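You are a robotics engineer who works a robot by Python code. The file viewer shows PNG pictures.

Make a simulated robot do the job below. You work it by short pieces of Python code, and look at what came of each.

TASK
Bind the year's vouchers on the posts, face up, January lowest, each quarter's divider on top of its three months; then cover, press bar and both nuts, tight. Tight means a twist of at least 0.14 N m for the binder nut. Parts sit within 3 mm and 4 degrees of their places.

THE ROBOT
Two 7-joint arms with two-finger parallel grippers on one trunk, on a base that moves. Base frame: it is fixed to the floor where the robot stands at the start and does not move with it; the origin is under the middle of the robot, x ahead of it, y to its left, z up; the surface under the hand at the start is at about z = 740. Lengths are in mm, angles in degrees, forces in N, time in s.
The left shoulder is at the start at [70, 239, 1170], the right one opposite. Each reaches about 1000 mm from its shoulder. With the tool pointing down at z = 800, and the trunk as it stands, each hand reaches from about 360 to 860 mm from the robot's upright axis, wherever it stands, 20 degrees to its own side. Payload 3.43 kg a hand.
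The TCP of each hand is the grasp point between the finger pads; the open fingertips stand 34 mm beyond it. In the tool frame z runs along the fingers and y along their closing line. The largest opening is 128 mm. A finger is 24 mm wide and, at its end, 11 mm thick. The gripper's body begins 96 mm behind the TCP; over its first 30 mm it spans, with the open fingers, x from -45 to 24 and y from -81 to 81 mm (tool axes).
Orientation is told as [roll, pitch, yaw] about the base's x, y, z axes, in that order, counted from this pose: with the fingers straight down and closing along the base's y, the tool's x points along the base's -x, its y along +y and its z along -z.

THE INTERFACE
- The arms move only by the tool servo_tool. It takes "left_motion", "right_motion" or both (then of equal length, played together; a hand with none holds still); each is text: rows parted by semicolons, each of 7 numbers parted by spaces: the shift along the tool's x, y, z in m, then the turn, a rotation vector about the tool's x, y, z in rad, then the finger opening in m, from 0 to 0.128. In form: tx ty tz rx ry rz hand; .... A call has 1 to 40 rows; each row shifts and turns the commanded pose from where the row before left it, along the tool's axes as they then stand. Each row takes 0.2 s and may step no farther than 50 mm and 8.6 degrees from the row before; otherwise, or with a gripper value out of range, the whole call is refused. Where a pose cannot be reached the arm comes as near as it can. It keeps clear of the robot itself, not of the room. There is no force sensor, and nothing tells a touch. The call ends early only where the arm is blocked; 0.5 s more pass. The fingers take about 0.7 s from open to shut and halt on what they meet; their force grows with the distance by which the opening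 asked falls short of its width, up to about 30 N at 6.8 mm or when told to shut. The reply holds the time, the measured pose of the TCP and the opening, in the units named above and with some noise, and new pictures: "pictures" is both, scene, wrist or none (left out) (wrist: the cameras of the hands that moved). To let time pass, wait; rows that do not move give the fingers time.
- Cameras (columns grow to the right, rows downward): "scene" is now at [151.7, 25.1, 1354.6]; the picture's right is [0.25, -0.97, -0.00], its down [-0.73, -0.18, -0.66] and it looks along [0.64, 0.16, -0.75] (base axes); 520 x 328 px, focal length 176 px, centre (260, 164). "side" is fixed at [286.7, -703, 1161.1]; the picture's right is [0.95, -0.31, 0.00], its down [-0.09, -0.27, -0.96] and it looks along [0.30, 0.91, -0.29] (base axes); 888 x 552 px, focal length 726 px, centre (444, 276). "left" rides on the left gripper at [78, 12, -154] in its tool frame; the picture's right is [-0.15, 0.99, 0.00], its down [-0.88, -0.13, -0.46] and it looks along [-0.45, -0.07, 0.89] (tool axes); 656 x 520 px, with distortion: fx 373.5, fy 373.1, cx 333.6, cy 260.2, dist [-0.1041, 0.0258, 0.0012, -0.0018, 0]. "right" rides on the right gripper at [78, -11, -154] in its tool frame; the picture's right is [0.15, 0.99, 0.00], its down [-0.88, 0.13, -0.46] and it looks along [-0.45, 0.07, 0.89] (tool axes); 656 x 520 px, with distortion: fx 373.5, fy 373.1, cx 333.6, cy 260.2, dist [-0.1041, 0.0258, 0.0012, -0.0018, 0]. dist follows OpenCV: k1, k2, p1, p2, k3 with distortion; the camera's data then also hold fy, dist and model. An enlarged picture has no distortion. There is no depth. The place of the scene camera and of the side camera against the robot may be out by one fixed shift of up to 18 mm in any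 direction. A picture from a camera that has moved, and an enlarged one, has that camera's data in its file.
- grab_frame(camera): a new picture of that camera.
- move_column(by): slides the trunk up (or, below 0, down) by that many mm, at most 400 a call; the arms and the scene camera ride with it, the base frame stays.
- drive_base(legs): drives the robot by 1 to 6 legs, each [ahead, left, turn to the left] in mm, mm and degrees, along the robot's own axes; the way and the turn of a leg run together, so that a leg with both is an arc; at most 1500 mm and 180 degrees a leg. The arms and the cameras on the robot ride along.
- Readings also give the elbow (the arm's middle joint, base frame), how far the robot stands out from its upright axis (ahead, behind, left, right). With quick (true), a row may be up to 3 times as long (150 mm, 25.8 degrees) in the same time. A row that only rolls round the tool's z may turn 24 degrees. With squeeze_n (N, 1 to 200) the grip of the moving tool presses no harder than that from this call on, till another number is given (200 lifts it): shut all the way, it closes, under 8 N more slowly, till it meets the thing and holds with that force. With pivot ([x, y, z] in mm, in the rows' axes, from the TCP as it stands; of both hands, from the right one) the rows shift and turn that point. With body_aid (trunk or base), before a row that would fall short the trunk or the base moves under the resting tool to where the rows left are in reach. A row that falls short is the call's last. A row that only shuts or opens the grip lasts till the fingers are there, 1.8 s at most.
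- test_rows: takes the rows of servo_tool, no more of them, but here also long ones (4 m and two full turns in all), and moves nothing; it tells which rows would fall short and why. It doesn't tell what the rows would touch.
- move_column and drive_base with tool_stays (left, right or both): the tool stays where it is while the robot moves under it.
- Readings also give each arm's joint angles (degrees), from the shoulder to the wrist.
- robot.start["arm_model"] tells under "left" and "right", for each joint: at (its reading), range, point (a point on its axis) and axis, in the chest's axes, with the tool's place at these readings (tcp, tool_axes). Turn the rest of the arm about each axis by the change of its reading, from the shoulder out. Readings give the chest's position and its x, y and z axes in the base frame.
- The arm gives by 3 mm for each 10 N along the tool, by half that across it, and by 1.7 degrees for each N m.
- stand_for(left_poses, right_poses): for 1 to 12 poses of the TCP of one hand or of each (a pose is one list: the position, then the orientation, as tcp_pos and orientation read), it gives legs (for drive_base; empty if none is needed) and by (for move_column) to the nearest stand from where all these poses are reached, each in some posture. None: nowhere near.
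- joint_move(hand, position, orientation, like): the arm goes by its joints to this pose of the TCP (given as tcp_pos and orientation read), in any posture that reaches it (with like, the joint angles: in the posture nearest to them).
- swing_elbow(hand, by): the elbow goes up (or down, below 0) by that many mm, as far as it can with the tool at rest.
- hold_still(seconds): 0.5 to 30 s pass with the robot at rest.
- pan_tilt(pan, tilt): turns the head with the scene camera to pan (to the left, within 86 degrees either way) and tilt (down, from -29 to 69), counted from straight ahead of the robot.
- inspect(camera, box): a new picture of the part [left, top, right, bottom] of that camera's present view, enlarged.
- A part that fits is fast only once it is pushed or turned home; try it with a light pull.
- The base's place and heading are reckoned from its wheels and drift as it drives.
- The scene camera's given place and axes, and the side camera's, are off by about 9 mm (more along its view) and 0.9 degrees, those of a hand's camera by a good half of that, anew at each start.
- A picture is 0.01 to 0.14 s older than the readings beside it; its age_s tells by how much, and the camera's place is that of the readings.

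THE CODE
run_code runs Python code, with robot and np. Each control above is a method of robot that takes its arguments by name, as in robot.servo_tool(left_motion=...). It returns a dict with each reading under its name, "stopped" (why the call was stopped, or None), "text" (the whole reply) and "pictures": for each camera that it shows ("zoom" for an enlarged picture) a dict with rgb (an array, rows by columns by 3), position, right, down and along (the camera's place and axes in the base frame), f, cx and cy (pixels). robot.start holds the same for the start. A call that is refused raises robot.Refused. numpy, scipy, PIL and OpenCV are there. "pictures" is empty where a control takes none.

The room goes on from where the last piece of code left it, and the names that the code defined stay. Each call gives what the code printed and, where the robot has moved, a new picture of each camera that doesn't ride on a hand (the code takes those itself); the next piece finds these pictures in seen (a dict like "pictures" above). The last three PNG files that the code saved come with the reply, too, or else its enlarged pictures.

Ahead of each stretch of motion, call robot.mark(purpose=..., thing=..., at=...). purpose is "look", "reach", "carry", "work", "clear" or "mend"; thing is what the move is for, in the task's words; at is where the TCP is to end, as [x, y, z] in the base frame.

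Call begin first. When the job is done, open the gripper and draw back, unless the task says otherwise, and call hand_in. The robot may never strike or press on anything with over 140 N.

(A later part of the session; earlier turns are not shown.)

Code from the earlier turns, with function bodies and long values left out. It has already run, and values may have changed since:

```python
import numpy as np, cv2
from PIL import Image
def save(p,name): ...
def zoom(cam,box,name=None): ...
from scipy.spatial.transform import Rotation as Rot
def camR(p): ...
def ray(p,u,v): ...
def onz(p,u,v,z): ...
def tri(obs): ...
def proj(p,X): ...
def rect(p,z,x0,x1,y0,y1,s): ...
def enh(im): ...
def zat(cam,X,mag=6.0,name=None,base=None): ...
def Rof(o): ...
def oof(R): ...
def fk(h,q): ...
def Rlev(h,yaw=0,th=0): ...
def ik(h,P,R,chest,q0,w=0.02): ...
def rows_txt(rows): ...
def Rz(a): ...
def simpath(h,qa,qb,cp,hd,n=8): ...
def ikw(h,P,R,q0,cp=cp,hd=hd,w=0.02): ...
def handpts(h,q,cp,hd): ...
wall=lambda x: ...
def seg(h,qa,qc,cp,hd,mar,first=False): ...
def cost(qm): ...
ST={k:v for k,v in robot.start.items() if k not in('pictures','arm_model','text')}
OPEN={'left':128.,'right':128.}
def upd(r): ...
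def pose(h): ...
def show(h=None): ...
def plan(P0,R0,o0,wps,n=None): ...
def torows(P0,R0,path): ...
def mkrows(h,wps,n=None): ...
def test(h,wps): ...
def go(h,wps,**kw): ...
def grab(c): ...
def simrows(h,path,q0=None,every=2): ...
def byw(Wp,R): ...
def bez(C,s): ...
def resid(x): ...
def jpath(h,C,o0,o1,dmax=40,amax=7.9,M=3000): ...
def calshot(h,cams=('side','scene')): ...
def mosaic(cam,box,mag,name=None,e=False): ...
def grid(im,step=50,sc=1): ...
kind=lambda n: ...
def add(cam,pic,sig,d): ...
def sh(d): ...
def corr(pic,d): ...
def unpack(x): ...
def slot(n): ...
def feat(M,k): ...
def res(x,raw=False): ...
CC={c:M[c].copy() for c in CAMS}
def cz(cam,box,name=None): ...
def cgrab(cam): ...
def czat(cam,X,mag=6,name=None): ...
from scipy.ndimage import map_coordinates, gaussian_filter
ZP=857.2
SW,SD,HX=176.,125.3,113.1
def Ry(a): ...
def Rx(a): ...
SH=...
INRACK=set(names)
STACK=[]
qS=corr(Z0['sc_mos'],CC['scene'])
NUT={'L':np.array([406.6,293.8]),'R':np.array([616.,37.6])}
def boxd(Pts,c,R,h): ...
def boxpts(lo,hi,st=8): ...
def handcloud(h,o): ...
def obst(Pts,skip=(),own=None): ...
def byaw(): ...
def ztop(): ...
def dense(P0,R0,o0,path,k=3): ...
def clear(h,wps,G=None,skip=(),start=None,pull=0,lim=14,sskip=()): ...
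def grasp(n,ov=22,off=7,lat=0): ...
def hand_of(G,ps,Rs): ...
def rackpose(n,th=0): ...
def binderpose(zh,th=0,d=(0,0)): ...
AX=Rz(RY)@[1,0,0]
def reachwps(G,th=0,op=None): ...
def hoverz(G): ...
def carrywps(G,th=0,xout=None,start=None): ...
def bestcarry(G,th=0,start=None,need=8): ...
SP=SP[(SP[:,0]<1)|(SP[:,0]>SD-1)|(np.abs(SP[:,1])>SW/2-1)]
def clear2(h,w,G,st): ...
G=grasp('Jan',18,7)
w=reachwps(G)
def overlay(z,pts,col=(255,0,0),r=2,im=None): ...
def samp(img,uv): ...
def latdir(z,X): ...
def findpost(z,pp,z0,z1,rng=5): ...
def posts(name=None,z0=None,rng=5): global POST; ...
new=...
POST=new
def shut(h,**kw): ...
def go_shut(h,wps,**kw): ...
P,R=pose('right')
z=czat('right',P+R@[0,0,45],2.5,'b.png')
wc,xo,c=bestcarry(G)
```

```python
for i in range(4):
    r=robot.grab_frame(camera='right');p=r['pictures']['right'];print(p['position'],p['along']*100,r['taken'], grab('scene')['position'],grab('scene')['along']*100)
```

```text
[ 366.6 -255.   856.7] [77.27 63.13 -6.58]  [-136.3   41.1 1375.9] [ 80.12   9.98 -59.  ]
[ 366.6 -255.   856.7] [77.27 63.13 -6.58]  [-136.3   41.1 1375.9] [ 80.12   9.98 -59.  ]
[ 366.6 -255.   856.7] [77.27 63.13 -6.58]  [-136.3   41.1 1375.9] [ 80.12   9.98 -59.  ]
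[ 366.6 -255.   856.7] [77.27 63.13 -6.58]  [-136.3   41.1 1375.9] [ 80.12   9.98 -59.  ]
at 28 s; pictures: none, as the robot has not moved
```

```python
def rawpose(h): return np.array(ST[h+'_tcp_pos'],float),Rof(ST[h+'_orientation'])
CMD={h:rawpose(h) for h in('left','right')}
def pose(h): return CMD[h][0].copy(),CMD[h][1].copy()
def fuse(h,P,R,g=0.3):
    Pm,Rm=rawpose(h);e=Pm-P;er=Rot.from_matrix(Rm@R.T).as_rotvec()
    if np.linalg.norm(e)>5 or np.degrees(np.linalg.norm(er))>2: g=1;print('  POSE OFF',e,np.degrees(er))
    CMD[h]=(P+g*e,Rot.from_rotvec(g*er).as_matrix()@R);return e,np.degrees(er)
fuse('right',w[1][0],w[1][1],0.5)
def runrows(h,rows,g=0.3,**kw):
    P,R=pose(h)
    for a in rows: P=P+R@np.array(a[:3])*1000;R=R@Rot.from_rotvec(a[3:6]).as_matrix()
    r=upd(robot.servo_tool(**{h+'_motion':rows_txt(rows)},pictures='none',**kw));OPEN[h]=rows[-1][6]*1000
    e,er=fuse(h,P,R,g)
    for l in r['text'].split('\n'):
        if 'reach' in l or 'block' in l or 'short' in l: print('  !!',l)
    print(' ',h,len(rows),'rows t=%.1f'%ST['time'],'at',CMD[h][0],'err',e,er,'open',ST[h+'_opening'],'elbow',ST[h+'_elbow']);return r
def go(h,wps,**kw): return runrows(h,mkrows(h,wps),**kw)
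def go_shut(h,wps,**kw):
    rows=mkrows(h,wps);rows.append([0]*6+[rows[-1][6]]);rows.append([0]*7);return runrows(h,rows,**kw)
def findhole(z,X,Rs,rng=7,r=3.5):
    img=gaussian_filter(z['rgb'].astype(float),(0.6,0.6,0));a=np.linspace(0,2*np.pi,40,endpoint=False);circ=np.outer(np.cos(a),Rs[:,0])+np.outer(np.sin(a),Rs[:,1])
    c0=proj(z,X);mm=z['f']/np.linalg.norm(X-z['position'])
    off=lambda rr:proj(z,X+rr*circ)-c0
    din=np.vstack([off(r*k) for k in(0.3,0.6,0.85)]);dout=np.vstack([off(r*k) for k in(1.25,1.5)])
    def score(C,di,do):
        I=samp(img,C[:,None]+di[None]);O=samp(img,C[:,None]+do[None]);m=np.median(O,1)[:,None]
        sc=np.linalg.norm(m,axis=2)+20;f=lambda A:np.minimum(np.linalg.norm(A-m,axis=2)/sc,0.22).mean(1)
        return (f(I)-1.3*f(O))/0.22
    s=np.arange(-rng*mm,rng*mm,max(0.7,mm/3));C=c0+np.stack(np.meshgrid(s,s),-1).reshape(-1,2);c=C[np.argmax(score(C,din[::2],dout[::2]))]
    s=np.linspace(-0.9*mm,0.9*mm,31);C=c+np.stack(np.meshgrid(s,s),-1).reshape(-1,2);sc=score(C,np.vstack([off(r*k) for k in(0.6,0.8,0.93)]),np.vstack([off(r*k) for k in(1.08,1.2,1.4)]))
    wt=np.maximum(sc-0.85*sc.max(),0);c=(C*wt[:,None]).sum(0)/wt.sum()
    return c,sc.max(),off(r)
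def sheetpose(h,G):
    P,R=pose(h);Rs=R@G['R'].T;return P-Rs@G['p'],Rs
def holes(h,G,name='a.png',rng=7):
    ps,Rs=sheetpose(h,G);Xs=[ps+Rs@[HX,s*40,G['t']/2] for s in(1,-1)];Xm=(Xs[0]+Xs[1])/2
    zs=[czat('side',Xm-[0,0,15]),czat('scene',Xm-[0,0,40])];H=[];ims=[];q=[]
    for X in Xs:
        f=[findhole(z,X,Rs,rng) for z in zs];Y,e=tri([(z,*a[0]) for z,a in zip(zs,f)]);H.append(Y);q.append((round(f[0][1],2),round(f[1][1],2),e[0]))
        for z,a,k in zip(zs,f,(2,8)):
            u,v=np.round(a[0]).astype(int);hw=120//k;pad=np.pad(z['rgb'],((hw,hw),(hw,hw),(0,0)));im=grid(pad[v+hw//4:v+hw+hw*3//4+1,u:u+2*hw],sc=k)[:170]
            for p in a[0]+a[2][::4]:
                x,y=(p-[u-hw,v+hw//4-hw])*k;cv2.circle(im,(int(x),int(y)),1,(255,0,0),-1)
            ims.append(im)
    if name: Image.fromarray(np.hstack(ims)).save(name)
    H=np.array(H);print('  holes',H.ravel(),'sep %.2f'%np.linalg.norm(H[0]-H[1]),'q',q,'vs pred',(H-Xs).ravel());return H,zs
wc,xo,c=bestcarry(G);print(xo,c)
robot.mark(purpose='carry',thing='January voucher',at=[386,101,773])
r=go('right',wc)
H,zs=holes('right',G);save(zs[0],'b.png');save(zs[1],'c.png')
```

```text
355 10.228045191966684
  right 16 rows t=32.5 at [384.67 101.4  868.59] err [-0.53 -1.29 -2.55] [-0.11  0.09  0.21] open 5.9 elbow [28.9, -238.4, 815.3]
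  holes [513.15 142.85 870.3  511.62  62.84 870.49] sep 80.02 q [(np.float64(0.91), np.float64(0.76), 0.1), (np.float64(0.93), np.float64(0.77), 0.0)] vs pred [-1.37  0.35 -1.35 -1.01  0.32 -1.21]
at 33 s; pictures: scene, side, a.png, b.png, c.png
```

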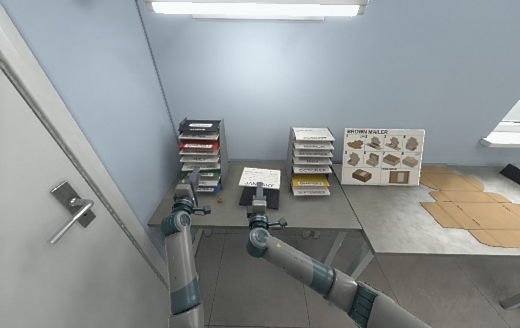

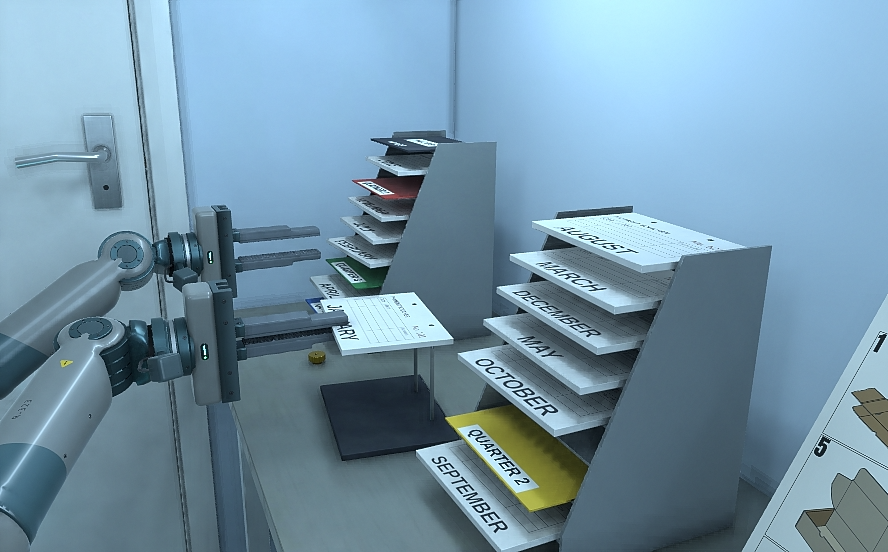

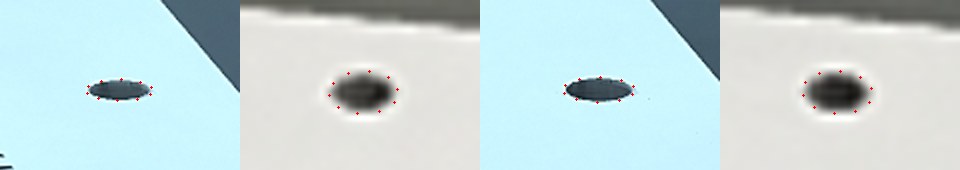

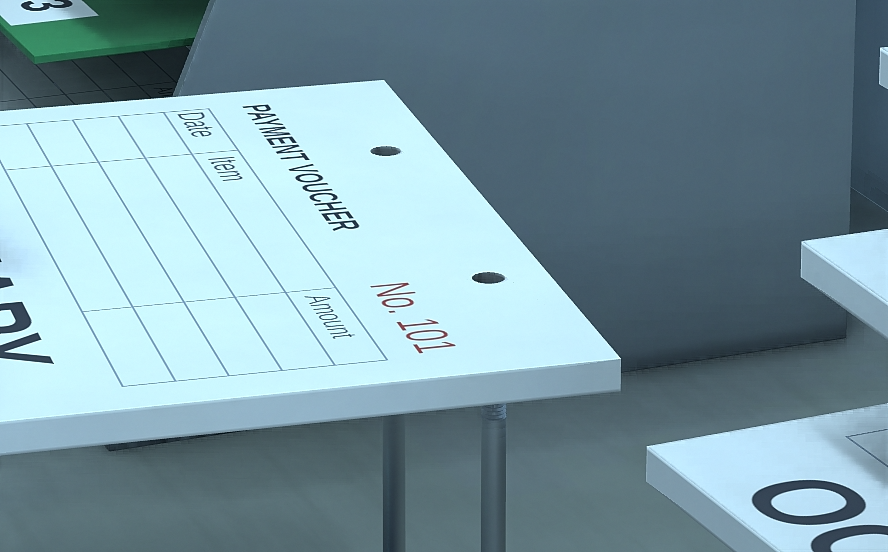

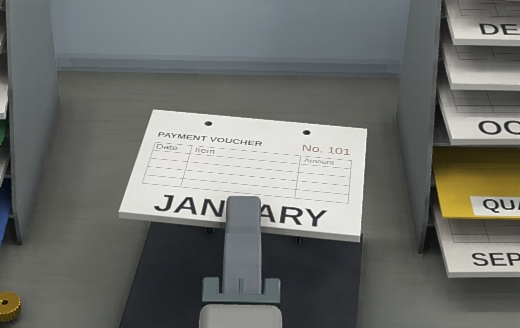

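```python
def nutblob(z,X):
    u,v=proj(z,X);k=int(22*z['f']/np.linalg.norm(X-z['position']));u0,v0=int(u)-k,int(v)-k
    a=z['rgb'][v0:v0+2*k,u0:u0+2*k].astype(float);y=(a[...,0]-a[...,2])/(a.sum(2)+30);w=np.clip((y-0.10)/0.12,0,1)
    vv,uu=np.mgrid[:2*k,:2*k];return np.array([(w*uu).sum()/w.sum()+u0+0.5,(w*vv).sum()/w.sum()+v0+0.5]),w.sum()
NX=np.r_[NUT['L'],751.];c,NA=nutblob(qS,NX);NUTREF=onz(qS,*c,751.);print(NUTREF,NA)
SCROT=[np.eye(3)]
def rotcam(q,Rw):
    q=dict(q);R=Rw@camR(q);q['right'],q['down'],q['along']=R.T;return q
def czat(cam,X,mag=6,name=None):
    z=corr(zat(cam,X,mag,name,base=cgrab(cam)),CC[cam]);return rotcam(z,SCROT[0]) if cam=='scene' else z
def reg():
    SCROT[0]=np.eye(3);z=czat('scene',NUTREF);c,A=nutblob(z,NUTREF);o,d=ray(z,*c);t=NUTREF-o;L=np.linalg.norm(t);t/=L
    SCROT[0]=Rot.from_rotvec(np.cross(d,t)).as_matrix();e=camR(z).T@(t-d)*L
    print('  reg mm',e[:2],'area %.2f'%(A/NA))
    if abs(A/NA-1)>0.12: SCROT[0]=np.eye(3);print('  REG UNSURE')
reg()
sdz=czat('side',np.r_[POST.mean(0),800])
pp2=[]
for pp in POST:
    f=[findpost(sdz,pp,770,805),findpost(qS,pp,790,ZP-3)];pp2.append(np.linalg.solve([a[0] for a in f],[a[1] for a in f]))
print(np.ravel(pp2),POST.ravel())
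H,zs=holes('right',G)
z=czat('right',np.r_[POST.mean(0),ZP],3);Image.fromarray(overlay(z,[np.r_[p,ZP] for p in POST]+list(H))).save('b.png')
```

```text
[404.64 293.78 751.  ] 752.6976252991999
  reg mm [-0.05  0.29] area 0.98
[514.63 142.49 512.67  62.6 ] [514.72 142.81 512.75  62.7 ]
  holes [513.09 142.91 870.16 511.56  62.9  870.35] sep 80.02 q [(np.float64(0.91), np.float64(0.76), 0.2), (np.float64(0.93), np.float64(0.76), 0.2)] vs pred [-1.43  0.4  -1.49 -1.07  0.38 -1.34]
at 33 s; pictures: a.png, b.png
```

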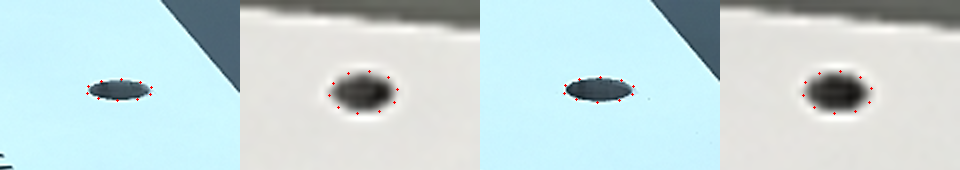

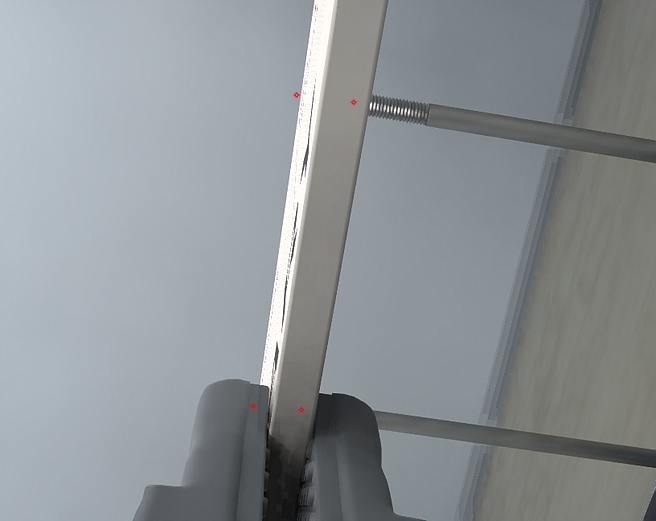

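```python
POST=np.array(pp2)
def refit(h,G,H):
    P,R=pose(h);ps,Rs=sheetpose(h,G);Y=(H[0]-H[1]);Y/=np.linalg.norm(Y)
    Hm=H.mean(0)-Rs[:,2]*G['t']/2;pad=P+R[:,2]*(34-G['ov']/2)
    X=Hm-pad;X-=Y*(X@Y);X/=np.linalg.norm(X);X=X+(Rs[:,0]-Y*(Rs[:,0]@Y));X/=np.linalg.norm(X)
    Rn=np.stack([X,Y,np.cross(X,Y)],1);pn=Hm-X*HX
    G2=dict(G);G2['R']=Rn.T@R;G2['p']=Rn.T@(P-pn)
    print('  sheet ypr',Rot.from_matrix(Rn).as_euler('ZYX',degrees=True),'tip in sheet',G2['p']+34*G2['R'][:,2]);return G2
def downrows(h,G,zs,ths,o=0):
    P0,R0=pose(h);return torows(P0,R0,[hand_of(G,*binderpose(z,t))+(o,) for z,t in zip(zs,ths)])
G=refit('right',G,H);zh=H[:,2].mean()-G['t']/2
rows=downrows('right',G,[zh-1,zh-2,zh-6,zh-10,zh-15,zh-20],[0]*6);print(np.array(rows)[:,:6]*1000)
r=runrows('right',rows)
reg();H,zs=holes('right',G);save(zs[0],'b.png')
new,q=posts();print(new.ravel(),q)
```

```text
sheet ypr [-1.09  0.42 -0.14] tip in sheet [19.25  0.06  0.77]
[[-0.21  1.95  1.34  7.58  5.5   1.51]
 [ 0.    1.   -0.01  0.    0.    0.  ]
 [ 0.    4.   -0.03  0.    0.    0.  ]
 [ 0.    4.   -0.03  0.    0.    0.  ]
 [ 0.01  5.   -0.04  0.    0.    0.  ]
 [ 0.01  5.   -0.04  0.    0.    0.  ]]
  right 6 rows t=34.2 at [386.29 101.91 846.97] err [ 1.02  0.56 -2.24] [-0.13 -0.31  0.06] open 5.8 elbow [19.0, -235.9, 812.6]
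  reg mm [-0.14  0.27] area 0.98
  holes [515.24 142.85 850.56 513.33  63.36 850.38] sep 79.52 q [(np.float64(0.58), np.float64(0.31), 0.2), (np.float64(0.57), np.float64(0.39), 0.2)] vs pred [0.32 0.11 0.79 0.35 0.59 0.56]
[518.66 144.26 512.95  63.5 ] [ 7.83  7.34 25.99  6.77]
at 34 s; pictures: scene, side, a.png, b.png
```

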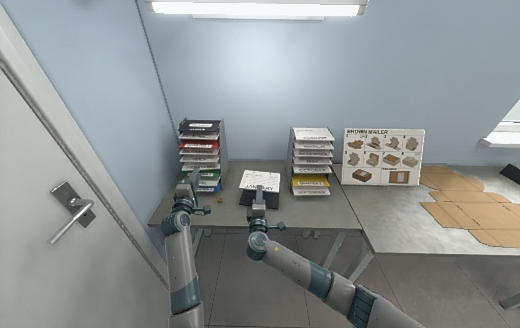

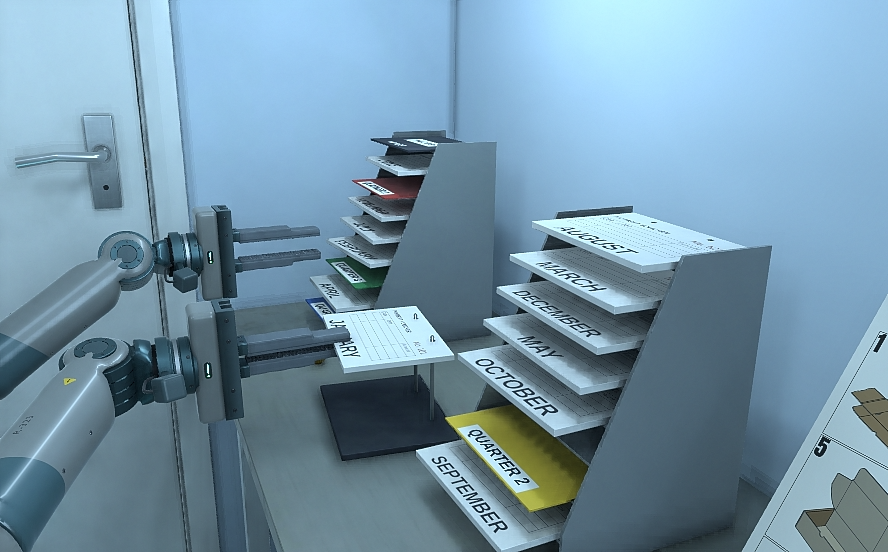

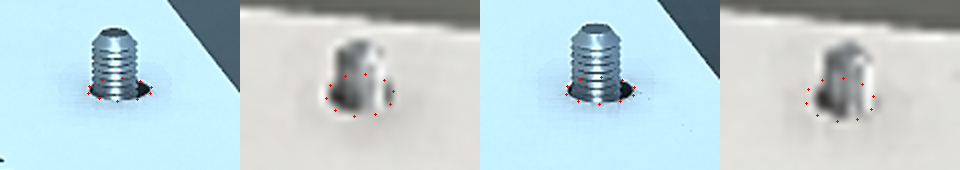

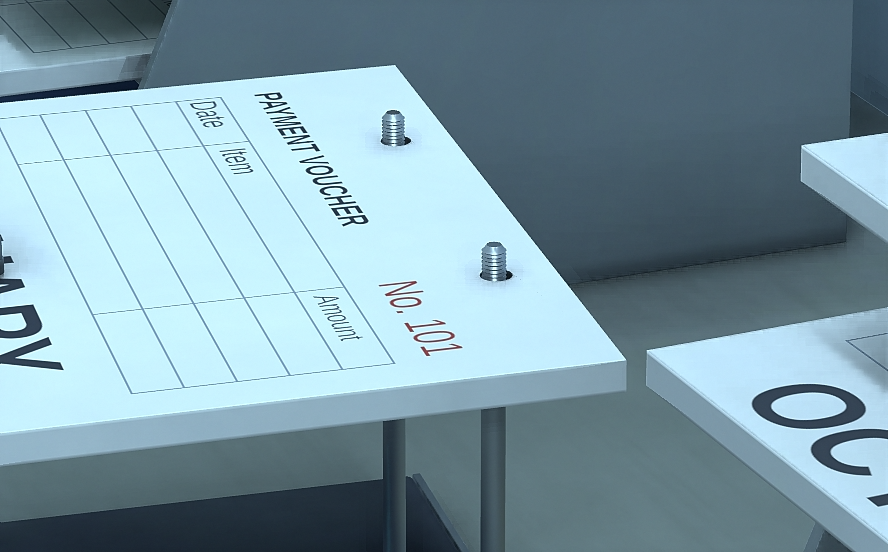

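```python
H[:,1]=[142.9,62.95];G=refit('right',G,H);zh=H[:,2].mean()-G['t']/2
def lowerplan(G,zh,th=6,gap=6.5,v=12):
    zf=ztop()+G['t']/2+gap;n=max(2,int(np.ceil((zh-zf)/v))+1);w=np.ones(n);w[-1]=0.45;u=np.cumsum(w)/w.sum()
    return list(zh+(zf-zh)*u),list(th*np.clip((u-0.3)/0.7,0,1))
zz,tt=lowerplan(G,zh);print(np.round(zz,1),np.round(tt,1))
for z_,t_ in list(zip(zz,tt))[-4:]:
    P,R=hand_of(G,*binderpose(z_,t_));print(P,{k:round(v,1) for k,v in obst(P+handcloud('right',13)@R.T).items() if v<15})
rows=downrows('right',G,zz,tt);print(robot.test_rows(right_motion=rows_txt(rows))['text'])
r=runrows('right',rows,g=0)
P,R=pose('right')
z=czat('side',[430,100,770],3.2,'b.png');z=czat('side',[290,90,750],4,'c.png')
reg();new,q=posts('a.png',z0=790);print(new.ravel(),q)
```

```text
sheet ypr [-1.37 -0.08  0.13] tip in sheet [18.92 -0.09  0.08]
[836.7 826.1 815.4 804.8 794.2 783.6 773.  762.3 757.6] [0.  0.  0.5 1.5 2.5 3.5 4.5 5.5 6. ]
[385.88 101.6  791.27] {'table': 4.7}
[386.04 101.6  782.9 ] {'table': 4.9, 'base': 14.0}
[386.23 101.59 774.54] {'table': 5.0, 'base': 5.1}
[386.33 101.59 770.77] {'table': 4.8, 'base': 1.0}
every row is in reach
  right 9 rows t=36.4 at [386.33 101.59 770.77] err [-1.03 -1.29 -1.27] [-0.4  -0.    0.01] open 5.8 elbow [2.4, -225.8, 800.1]
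  reg mm [-0.01  0.23] area 0.98
[514.55 142.17 512.93  62.94] [22.16 12.43 36.22 16.79]
at 36 s; pictures: scene, side, b.png, c.png, a.png
```

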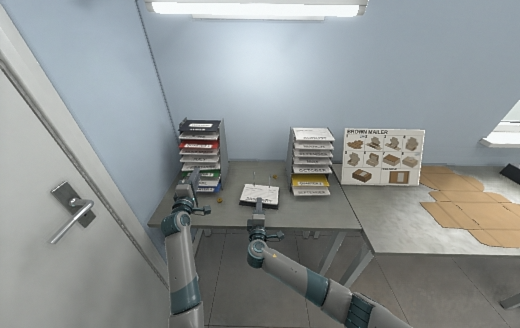

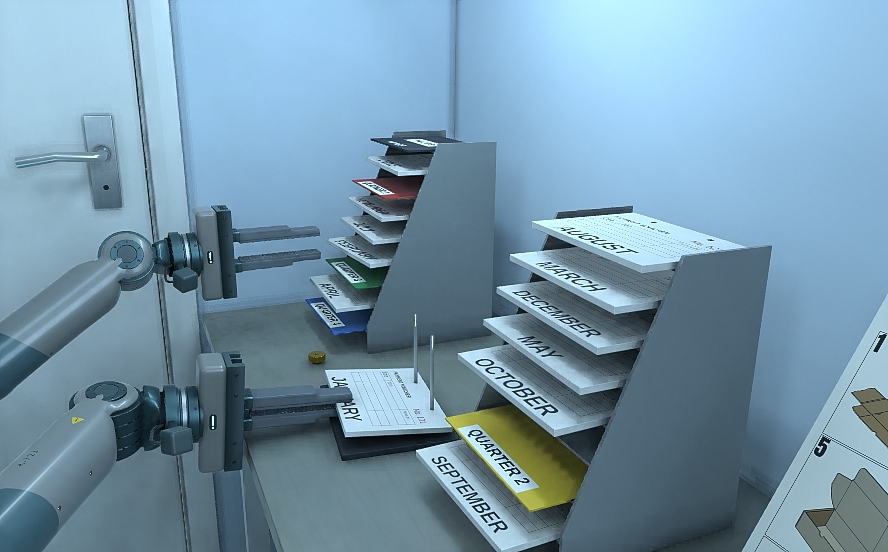

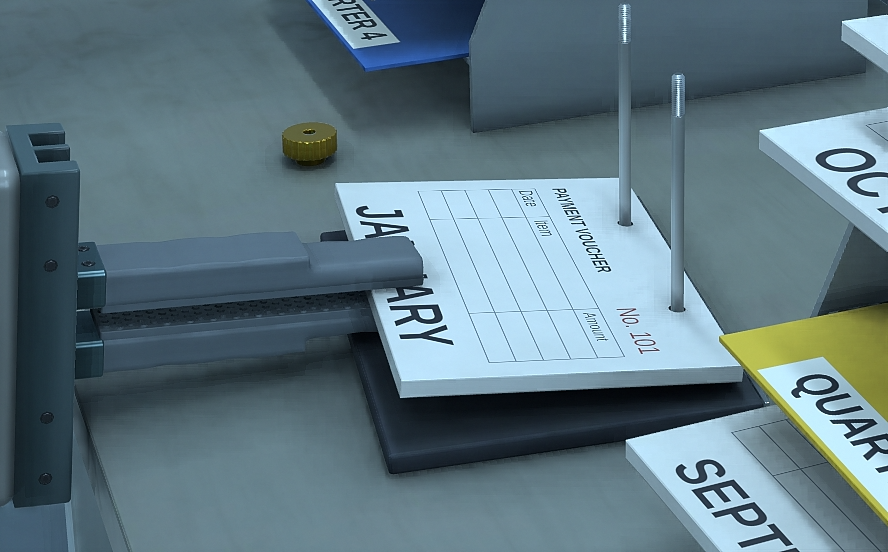

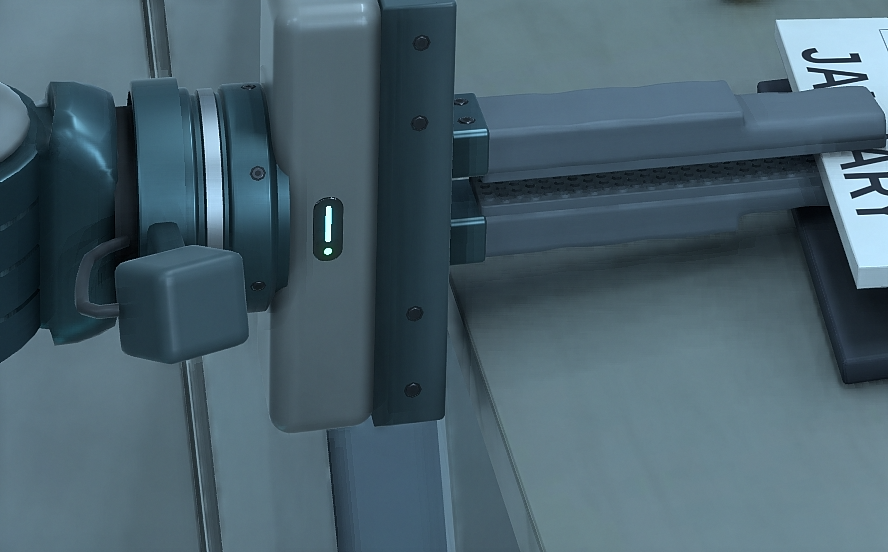

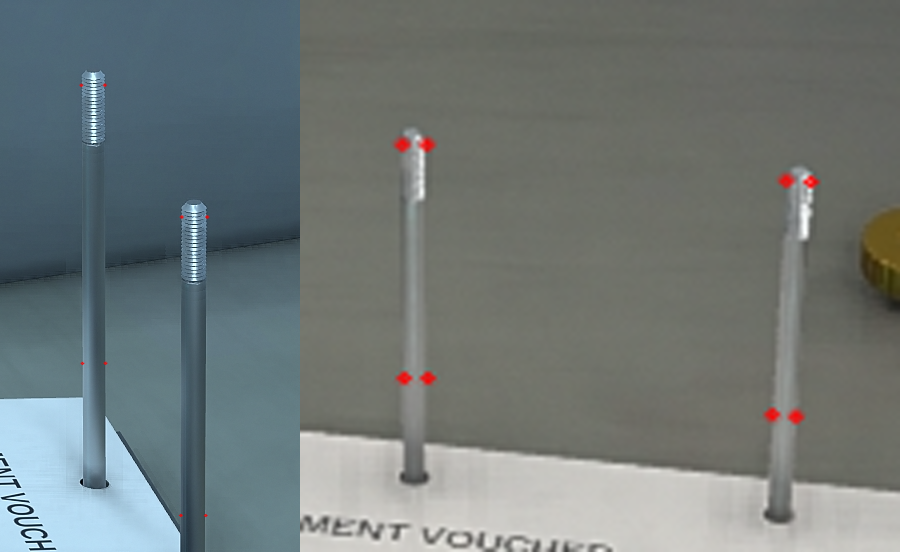

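```python
p=grab('right');save(p,'right.png')
def waitpose(G,th=0):
    w=reachwps(G,th);P,R,op=w[1][:3];back=max(G['ov']+32,P[0]-352);a=AX
    if th: return w[0][0]-AX*25,R,op
    return P-a*back,R,op
def releasewps(h,G,Gn=None,thn=0):
    P,R=pose(h);o=G['t']+6.5;a=R[:,2]
    w=[(P-a*(G['ov']+12),R,o,13,6)]
    if Gn is not None:
        Pw,Rw,op=waitpose(Gn,thn);Pq=P-a*(G['ov']+32)+[0,0,14]
        w+=[(Pq,R,o,22,20),(Pw,Rw,op,40)]
    return w
def release(h,G,Gn=None,thn=0):
    o=(G['t']+6.5)/1000;OPEN[h]=o*1000;w=releasewps(h,G,Gn,thn);STACK.append(G['n'])
    P,R=pose(h)
    if Gn is not None: clear(h,w[1:],start=(w[0][0],R,o*1000),lim=10)
    rows=[[0]*6+[o]]*2+mkrows(h,w)
    robot.mark(purpose='clear',thing=NAME[G['n']],at=[float(a) for a in w[-1][0]])
    return runrows(h,rows)
NAME=dict(Jan='January voucher',Feb='February voucher',Mar='March voucher',Apr='April voucher',May='May voucher',Jun='June voucher',Jul='July voucher',Aug='August voucher',Sep='September voucher',Oct='October voucher',Nov='November voucher',Dec='December voucher',Q1='quarter 1 divider',Q2='quarter 2 divider',Q3='quarter 3 divider',Q4='quarter 4 divider',Cov='cover')
GS={'Jan':G,'Mar':grasp('Mar',18,7),'Feb':grasp('Feb',18,7)}
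STACK.append('Jan');w=releasewps('right',G,GS['Mar']);print([x[0] for x in w]);clear('right',w[1:],start=(w[0][0],w[0][1],13));t=test('right',w);STACK.pop()
if 'every' in t:
    r=release('right',G,GS['Mar'])
    z=czat('side',[450,100,780],4,'b.png');reg();new,q=posts(z0=790);print(new.ravel(),q);z=czat('scene',[460,100,780],6,'c.png')
```

```text
[array([356.61,  98.81, 773.68]), array([336.79,  96.95, 789.62]), array([ 353.  , -158.62,  977.35])]
  clear hand {'table': 12.4, 'base': 10.4, 'stack': 12.7} sheet {}
13 rows: every row is in reach
  clear hand {} sheet {}
  right 15 rows t=40.6 at [ 352.97 -159.25  977.09] err [-0.1  -2.08 -0.85] [-0.   -0.   -0.23] open 18.0 elbow [-28.9, -513.4, 930.5]
  reg mm [0.01 0.32] area 0.98
[514.49 142.13 512.72  62.76] [21.57  9.69 36.95 12.69]
at 41 s; pictures: scene, side, right.png, b.png, c.png
```

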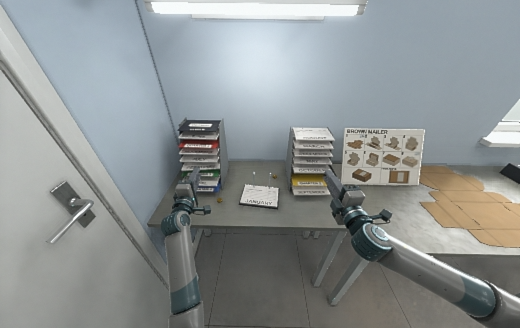

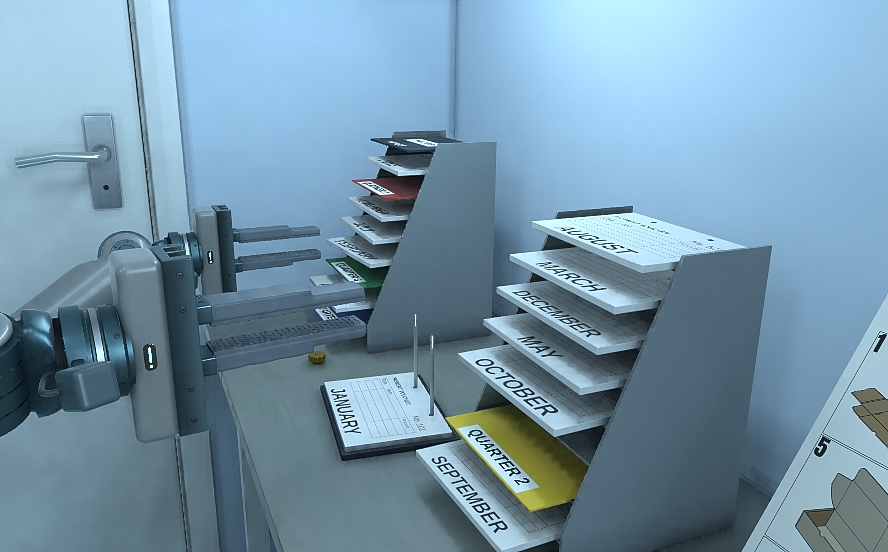

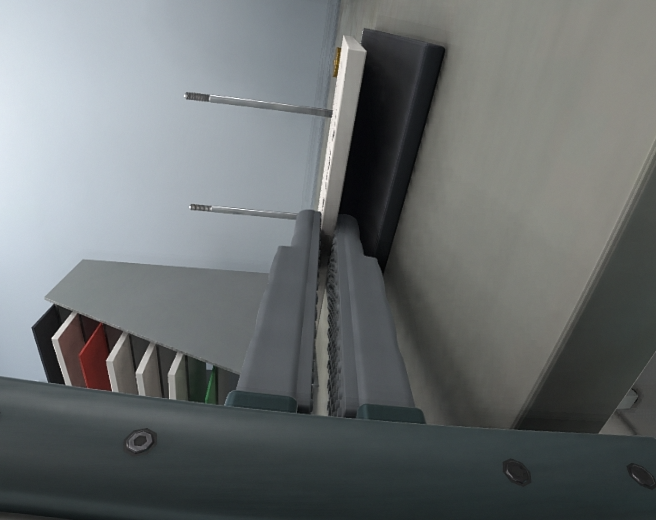

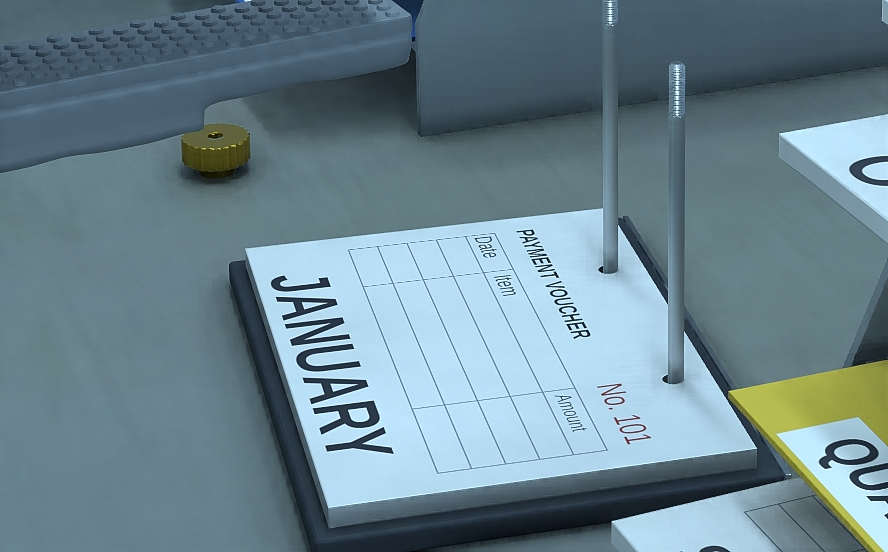

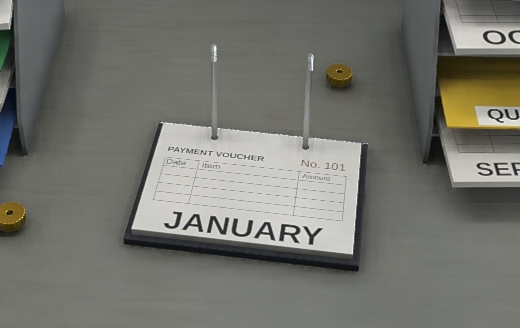

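```python
def precheck(n,G,th=0,thp=6,gap=6.5,Gn=None,thn=0):
    h=SH[n]['h'];w=reachwps(G,th);c=clear(h,w,skip=(n,),lim=9)
    INRACK.discard(n);wc,xo,c2=bestcarry(G,th,w[-1][:2]);INRACK.add(n);print('  carry xout',xo,'clear',round(c2,1))
    P,R=hand_of(G,*binderpose(ztop()+G['t']/2+gap,thp));print('  low',P,{k:round(v,1) for k,v in obst(P+handcloud(h,G['t']+6.5)@R.T).items() if v<12})
    allw=w+wc+[(P,R,0,40)];P0,R0=pose(h);pth=plan(P0,R0,OPEN[h],allw);rows=torows(P0,R0,pth)
    t=robot.test_rows(**{h+'_motion':rows_txt(rows[:40])})['text'];print(' ',len(rows),t)
    return pth
cp=np.array(ST['chest position'])
pth=precheck('Feb',GS['Feb'])
q=simrows('left',pth,every=3)
```

```text
clear hand {'Jul': 8.8} sheet {}
  carry xout 365 clear 9.8
  low [385.45 101.54 777.32] {'table': 6.9, 'base': 7.4, 'stack': 1.1}
  22 every row is in reach
0 [400.51 375.05 891.57] [ 14.11 -14.2   18.98 108.    13.75 -30.45  60.02] 0.0 elbow [-111.88  181.45  771.06] wall 191 handle 168
3 [437.04 378.37 878.37] [ 19.52 -19.15  22.54  99.19   3.1  -22.06  62.65] 0.0 elbow [-76.48 149.99 793.73] wall 203 handle 207
6 [434.1  380.65 880.5 ] [ 19.3  -18.98  22.52  99.94   3.29 -22.68  62.71] 0.0 elbow [-77.87 151.08 792.74] wall 201 handle 203
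9 [354.72 365.22 881.15] [  8.5  -20.    18.43 113.63   3.2  -26.53  65.52] 0.0 elbow [-149.98  136.58  771.57] wall 208 handle 172
12 [349.75 264.77 878.79] [  2.91 -20.     6.39 115.18  -1.65 -25.94  71.3 ] 0.0 elbow [-187.14  127.6   766.82] wall 293 handle 239
15 [360.16 175.2  874.93] [  1.86 -20.    -4.38 111.35 -16.34 -23.69  85.17] 0.1 elbow [-194.01  121.32  767.99] wall 354 handle 313
18 [383.86 104.11 869.55] [  4.99 -20.   -13.62 102.83 -45.14 -24.   113.73] 0.1 elbow [-172.96  117.93  772.86] wall 360 handle 387
21 [385.45 101.54 777.32] [  3.57 -20.   -10.78  93.27 -52.42 -19.58 122.12] 0.0 elbow [-182.46  118.74  770.78] wall 358 handle 414
at 41 s; pictures: scene, side
```

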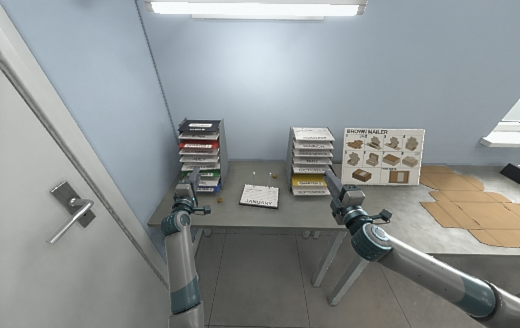

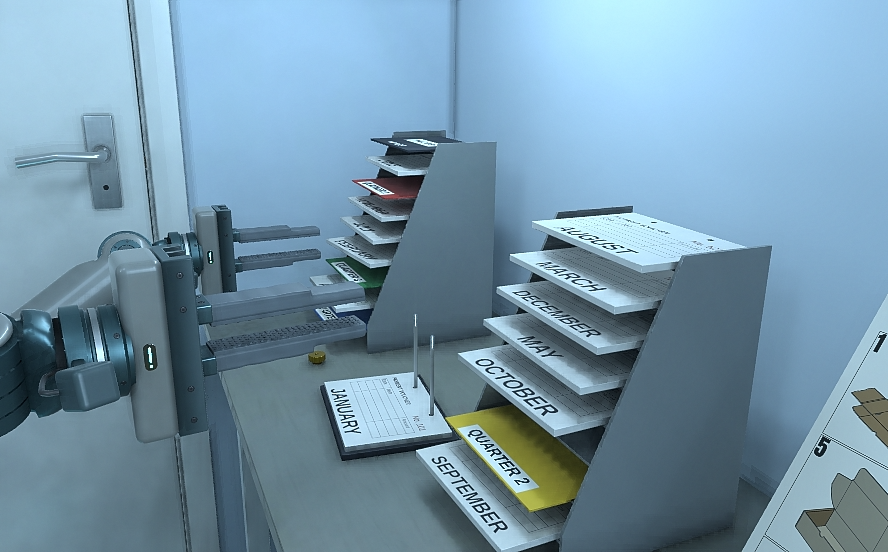

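```python
def pick(n,G,th=0):
    h=SH[n]['h'];w=reachwps(G,th);c=clear(h,w,skip=(n,),lim=6)
    robot.mark(purpose='reach',thing=NAME[n],at=[float(a) for a in w[-1][0]])
    r=go_shut(h,w);o=ST[h+'_opening']
    return (not r['stopped']) and abs(o-(G['t']-0.4))<1.0
def carry(n,G,th=0):
    h=SH[n]['h'];INRACK.discard(n);wc,xo,c=bestcarry(G,th);print('  carry',xo,round(c,1))
    rows=mkrows(h,wc);t=robot.test_rows(**{h+'_motion':rows_txt(rows)})['text']
    if 'every' not in t: print(t);return None
    robot.mark(purpose='carry',thing=NAME[n],at=[float(a) for a in hand_of(G,*binderpose(ztop()+G['t']/2+6.5,6))[0]])
    r=runrows(h,rows);reg();H,zs=holes(h,G);print('  to posts',(POST-H[:,:2]).ravel(),'gap %.1f'%(H[:,2].mean()-G['t']-ZP));return H,zs
G=GS['Feb']=grasp('Feb',18,4)
ok=pick('Feb',G);print(ok)
z=czat('left',pose('left')[0]+[40,0,0],2,'b.png')
if ok: H,zs=carry('Feb',G);save(zs[0],'c.png');show('left')
```

```text
clear hand {} sheet {}
  left 8 rows t=44.1 at [457.93 384.75 878.23] err [-1.04 -0.21 -0.47] [-0.1  -0.03 -0.11] open 5.9 elbow [-79.4, 225.7, 777.6]
True
  carry 365 10.1
  left 14 rows t=49.2 at [384.1  104.32 869.88] err [-1.72  3.26  1.75] [-0.42  0.38  0.1 ] open 5.9 elbow [-145.6, 213.8, 757.4]
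  reg mm [-0.05  0.27] area 0.98
  holes [513.92 145.17 871.72 512.36  65.18 872.16] sep 80.02 q [(np.float64(0.91), np.float64(0.77), 0.2), (np.float64(0.92), np.float64(0.79), 0.2)] vs pred [-0.18  1.59 -0.96  0.17  1.56 -0.7 ]
  to posts [ 0.71 -2.68  0.32 -2.58] gap 8.4
left [382.9, 106.6, 871.1] [-89.6, 0.4, 92.7] open 5.9 elbow [-145.6, 213.8, 757.4] q [9.2, -6.3, -26.0, 105.1, -47.5, -35.7, 130.4]
at 49 s; pictures: scene, side, b.png, a.png, c.png
```

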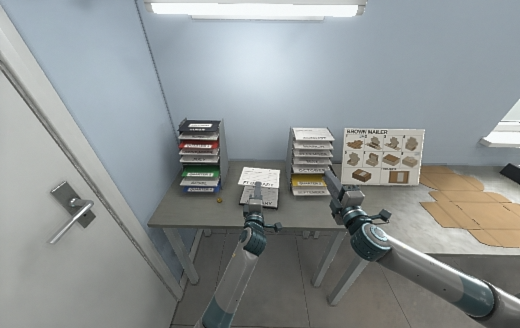

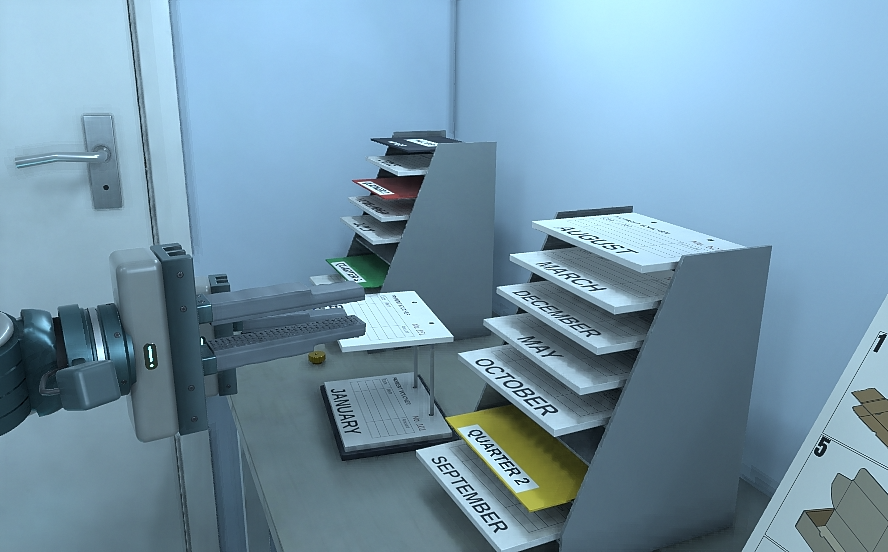

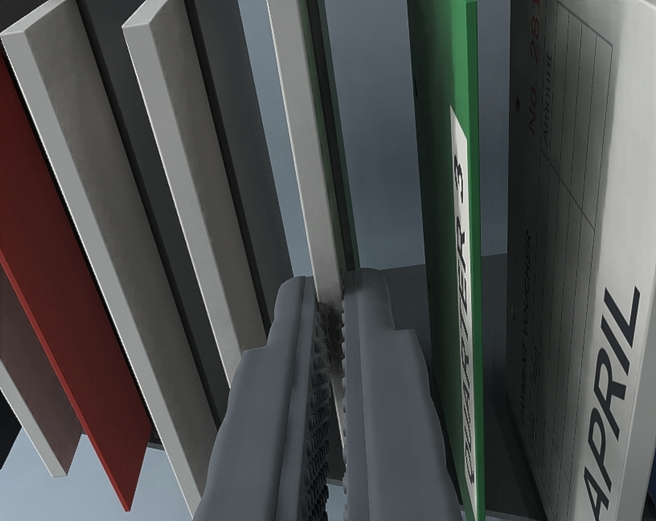

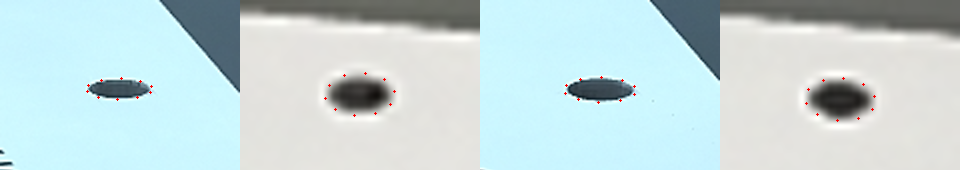

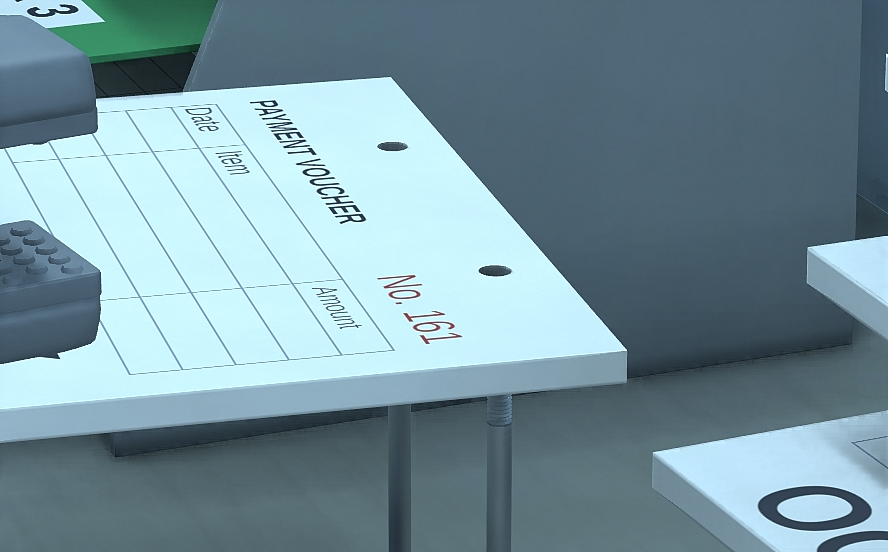

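```python
def align(h,G,H,gap=3.0):
    G=refit(h,G,H);zh=H[:,2].mean()-G['t']/2;zf=ZP+G['t']/2+gap
    r=runrows(h,downrows(h,G,[(zh+zf)/2,zf],[0,0]),g=0);reg();H,zs=holes(h,G,rng=4);print('  to posts',(POST-H[:,:2]).ravel(),'gap %.1f'%(H[:,2].mean()-G['t']-ZP));return G,H,zs
G,H,zs=align('left',G,H);show('left')
```

```text
sheet ypr [-1.12  0.34 -0.32] tip in sheet [18.03 -1.16  0.45]
  left 2 rows t=50.9 at [384.62 102.33 863.66] err [-0.92  1.07  1.14] [-0.29  0.23 -0.04] open 5.9 elbow [-149.5, 217.2, 751.0]
  reg mm [-0.08  0.33] area 0.98
  holes [514.7  142.04 866.99 512.47  62.01 867.2 ] sep 80.06 q [(np.float64(0.91), np.float64(0.76), 0.2), (np.float64(0.93), np.float64(0.77), 0.2)] vs pred [ 0.07 -0.49  0.49 -0.21 -0.55  0.7 ]
  to posts [-0.07  0.45  0.21  0.59] gap 3.6
left [383.7, 103.4, 864.8] [-90.0, 0.1, 92.3] open 5.9 elbow [-149.5, 217.2, 751.0] q [9.0, -6.0, -26.2, 104.0, -49.2, -34.1, 132.4]
at 51 s; pictures: scene, side, a.png
```

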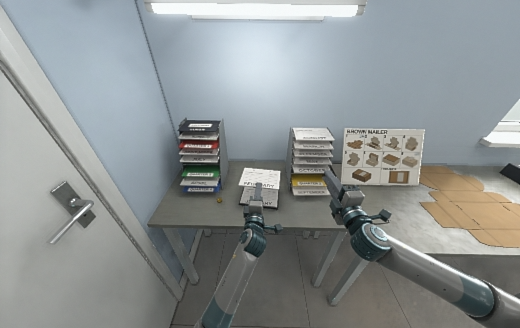

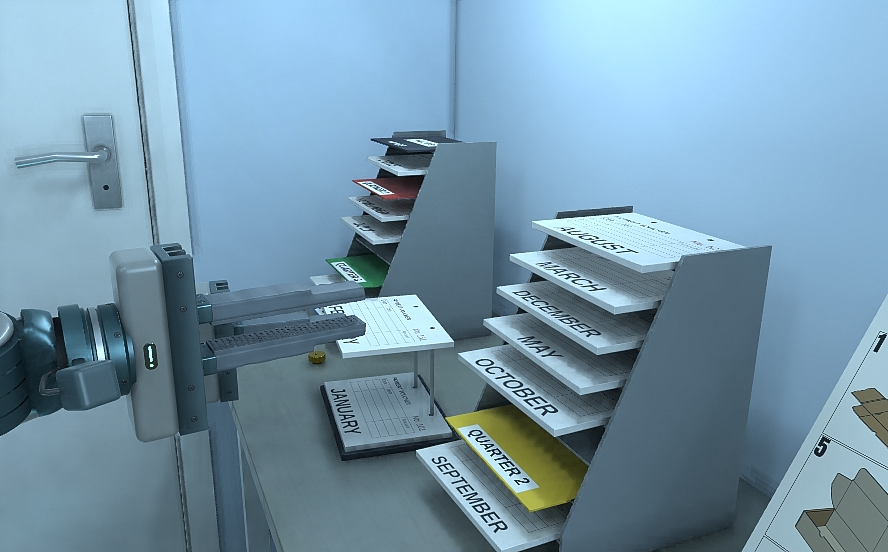

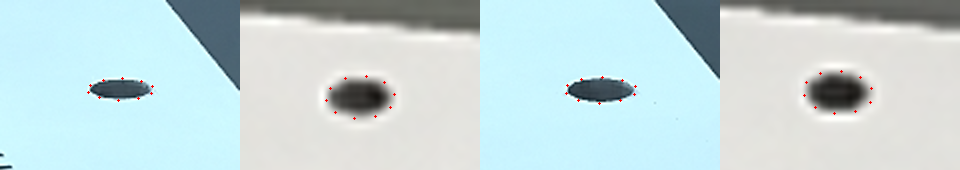

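```python
def thread(h,G,H):
    G=refit(h,G,H);zh=H[:,2].mean()-G['t']/2;zf=ZP-G['t']/2-6
    n=max(3,int(np.ceil((zh-zf)/5)));zz=[zh-1]+list(np.linspace(zh-1,zf,n+1)[1:])
    r=runrows(h,downrows(h,G,zz,[0]*len(zz)),g=0)
    ps,Rs=sheetpose(h,G);Xs=[ps+Rs@[HX,s*40,G['t']/2] for s in(1,-1)];z=czat('side',(Xs[0]+Xs[1])/2-[0,0,15]);ok=not r['stopped'];ims=[]
    for X in Xs:
        c,s,_=findhole(z,X,Rs,3);e=(c-proj(z,X))/z['f']*np.linalg.norm(X-z['position']);print('  through?',round(s,2),e)
        ok=ok and s>0.3 and abs(e[1])<2.0
        u,v=proj(z,X).astype(int);ims.append(grid(z['rgb'][v-60:v+25,u-60:u+60],sc=2))
    Image.fromarray(np.hstack(ims)).save('b.png')
    return G,zf,ok
def lower(h,G,zh,th=6,gap=6.5):
    zz,tt=lowerplan(G,zh,th,gap);m={}
    for z_,t_ in zip(zz,tt):
        P,R=hand_of(G,*binderpose(z_,t_))
        for k,v in obst(P+handcloud(h,G['t']+6.5)@R.T).items(): m[k]=min(m.get(k,99),v)
    print('  lower clear',{k:round(v,1) for k,v in m.items() if v<10})
    if m['table']<2.5: return False
    rows=downrows(h,G,zz,tt);t=robot.test_rows(**{h+'_motion':rows_txt(rows)})['text']
    if 'every' not in t: print(t);return False
    r=runrows(h,rows,g=0);return not r['stopped']
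SIDE0=None
def checkstack(name='c.png'):
    zt=ztop();z=czat('side',[462,100,zt+5],5);by=Rz(byaw());pm=np.r_[POST.mean(0),zt]
    Image.fromarray(overlay(z,[pm+by@[x,y,0] for x in(-HX,SD-HX) for y in(-88,88)],r=3)).save(name)
    z=czat('side',np.r_[POST.mean(0),830]);d=[]
    for pp in POST:
        l,c,s=findpost(z,pp,max(zt+4,ZP-50),ZP-3);d.append(c-l@pp)
    print('  posts moved (side)',np.array(d));return np.abs(d).max()
G,zh,ok=thread('left',G,H);print(ok)
if ok and lower('left',G,zh):
    GS['Q1']=grasp('Q1',20,3)
    release('left',G,GS['Q1']);checkstack()
```

```text
sheet ypr [-1.6  -0.05 -0.15] tip in sheet [18.09 -0.96 -0.06]
  left 5 rows t=52.5 at [384.69 102.41 847.87] err [-1.29  0.09  1.13] [-0.34  0.18 -0.04] open 5.9 elbow [-158.6, 210.2, 751.8]
  through? 0.62 [ 0.15 -1.21]
  through? 0.65 [ 0.08 -1.08]
True
  lower clear {'table': 4.2, 'base': 7.4, 'stack': 1.1}
  left 9 rows t=54.8 at [385.37 102.39 777.15] err [-0.97  0.91  0.45] [-0.34  0.09  0.22] open 5.9 elbow [-168.1, 209.2, 751.1]
  clear hand {} sheet {}
  left 15 rows t=59.2 at [352.8  385.74 974.84] err [ 0.29  1.37 -1.35] [-0.35  0.36 -0.  ] open 12.7 elbow [-151.0, 463.7, 797.8]
  posts moved (side) [-0.04 -0.  ]
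at 59 s; pictures: scene, side, b.png, c.png
```

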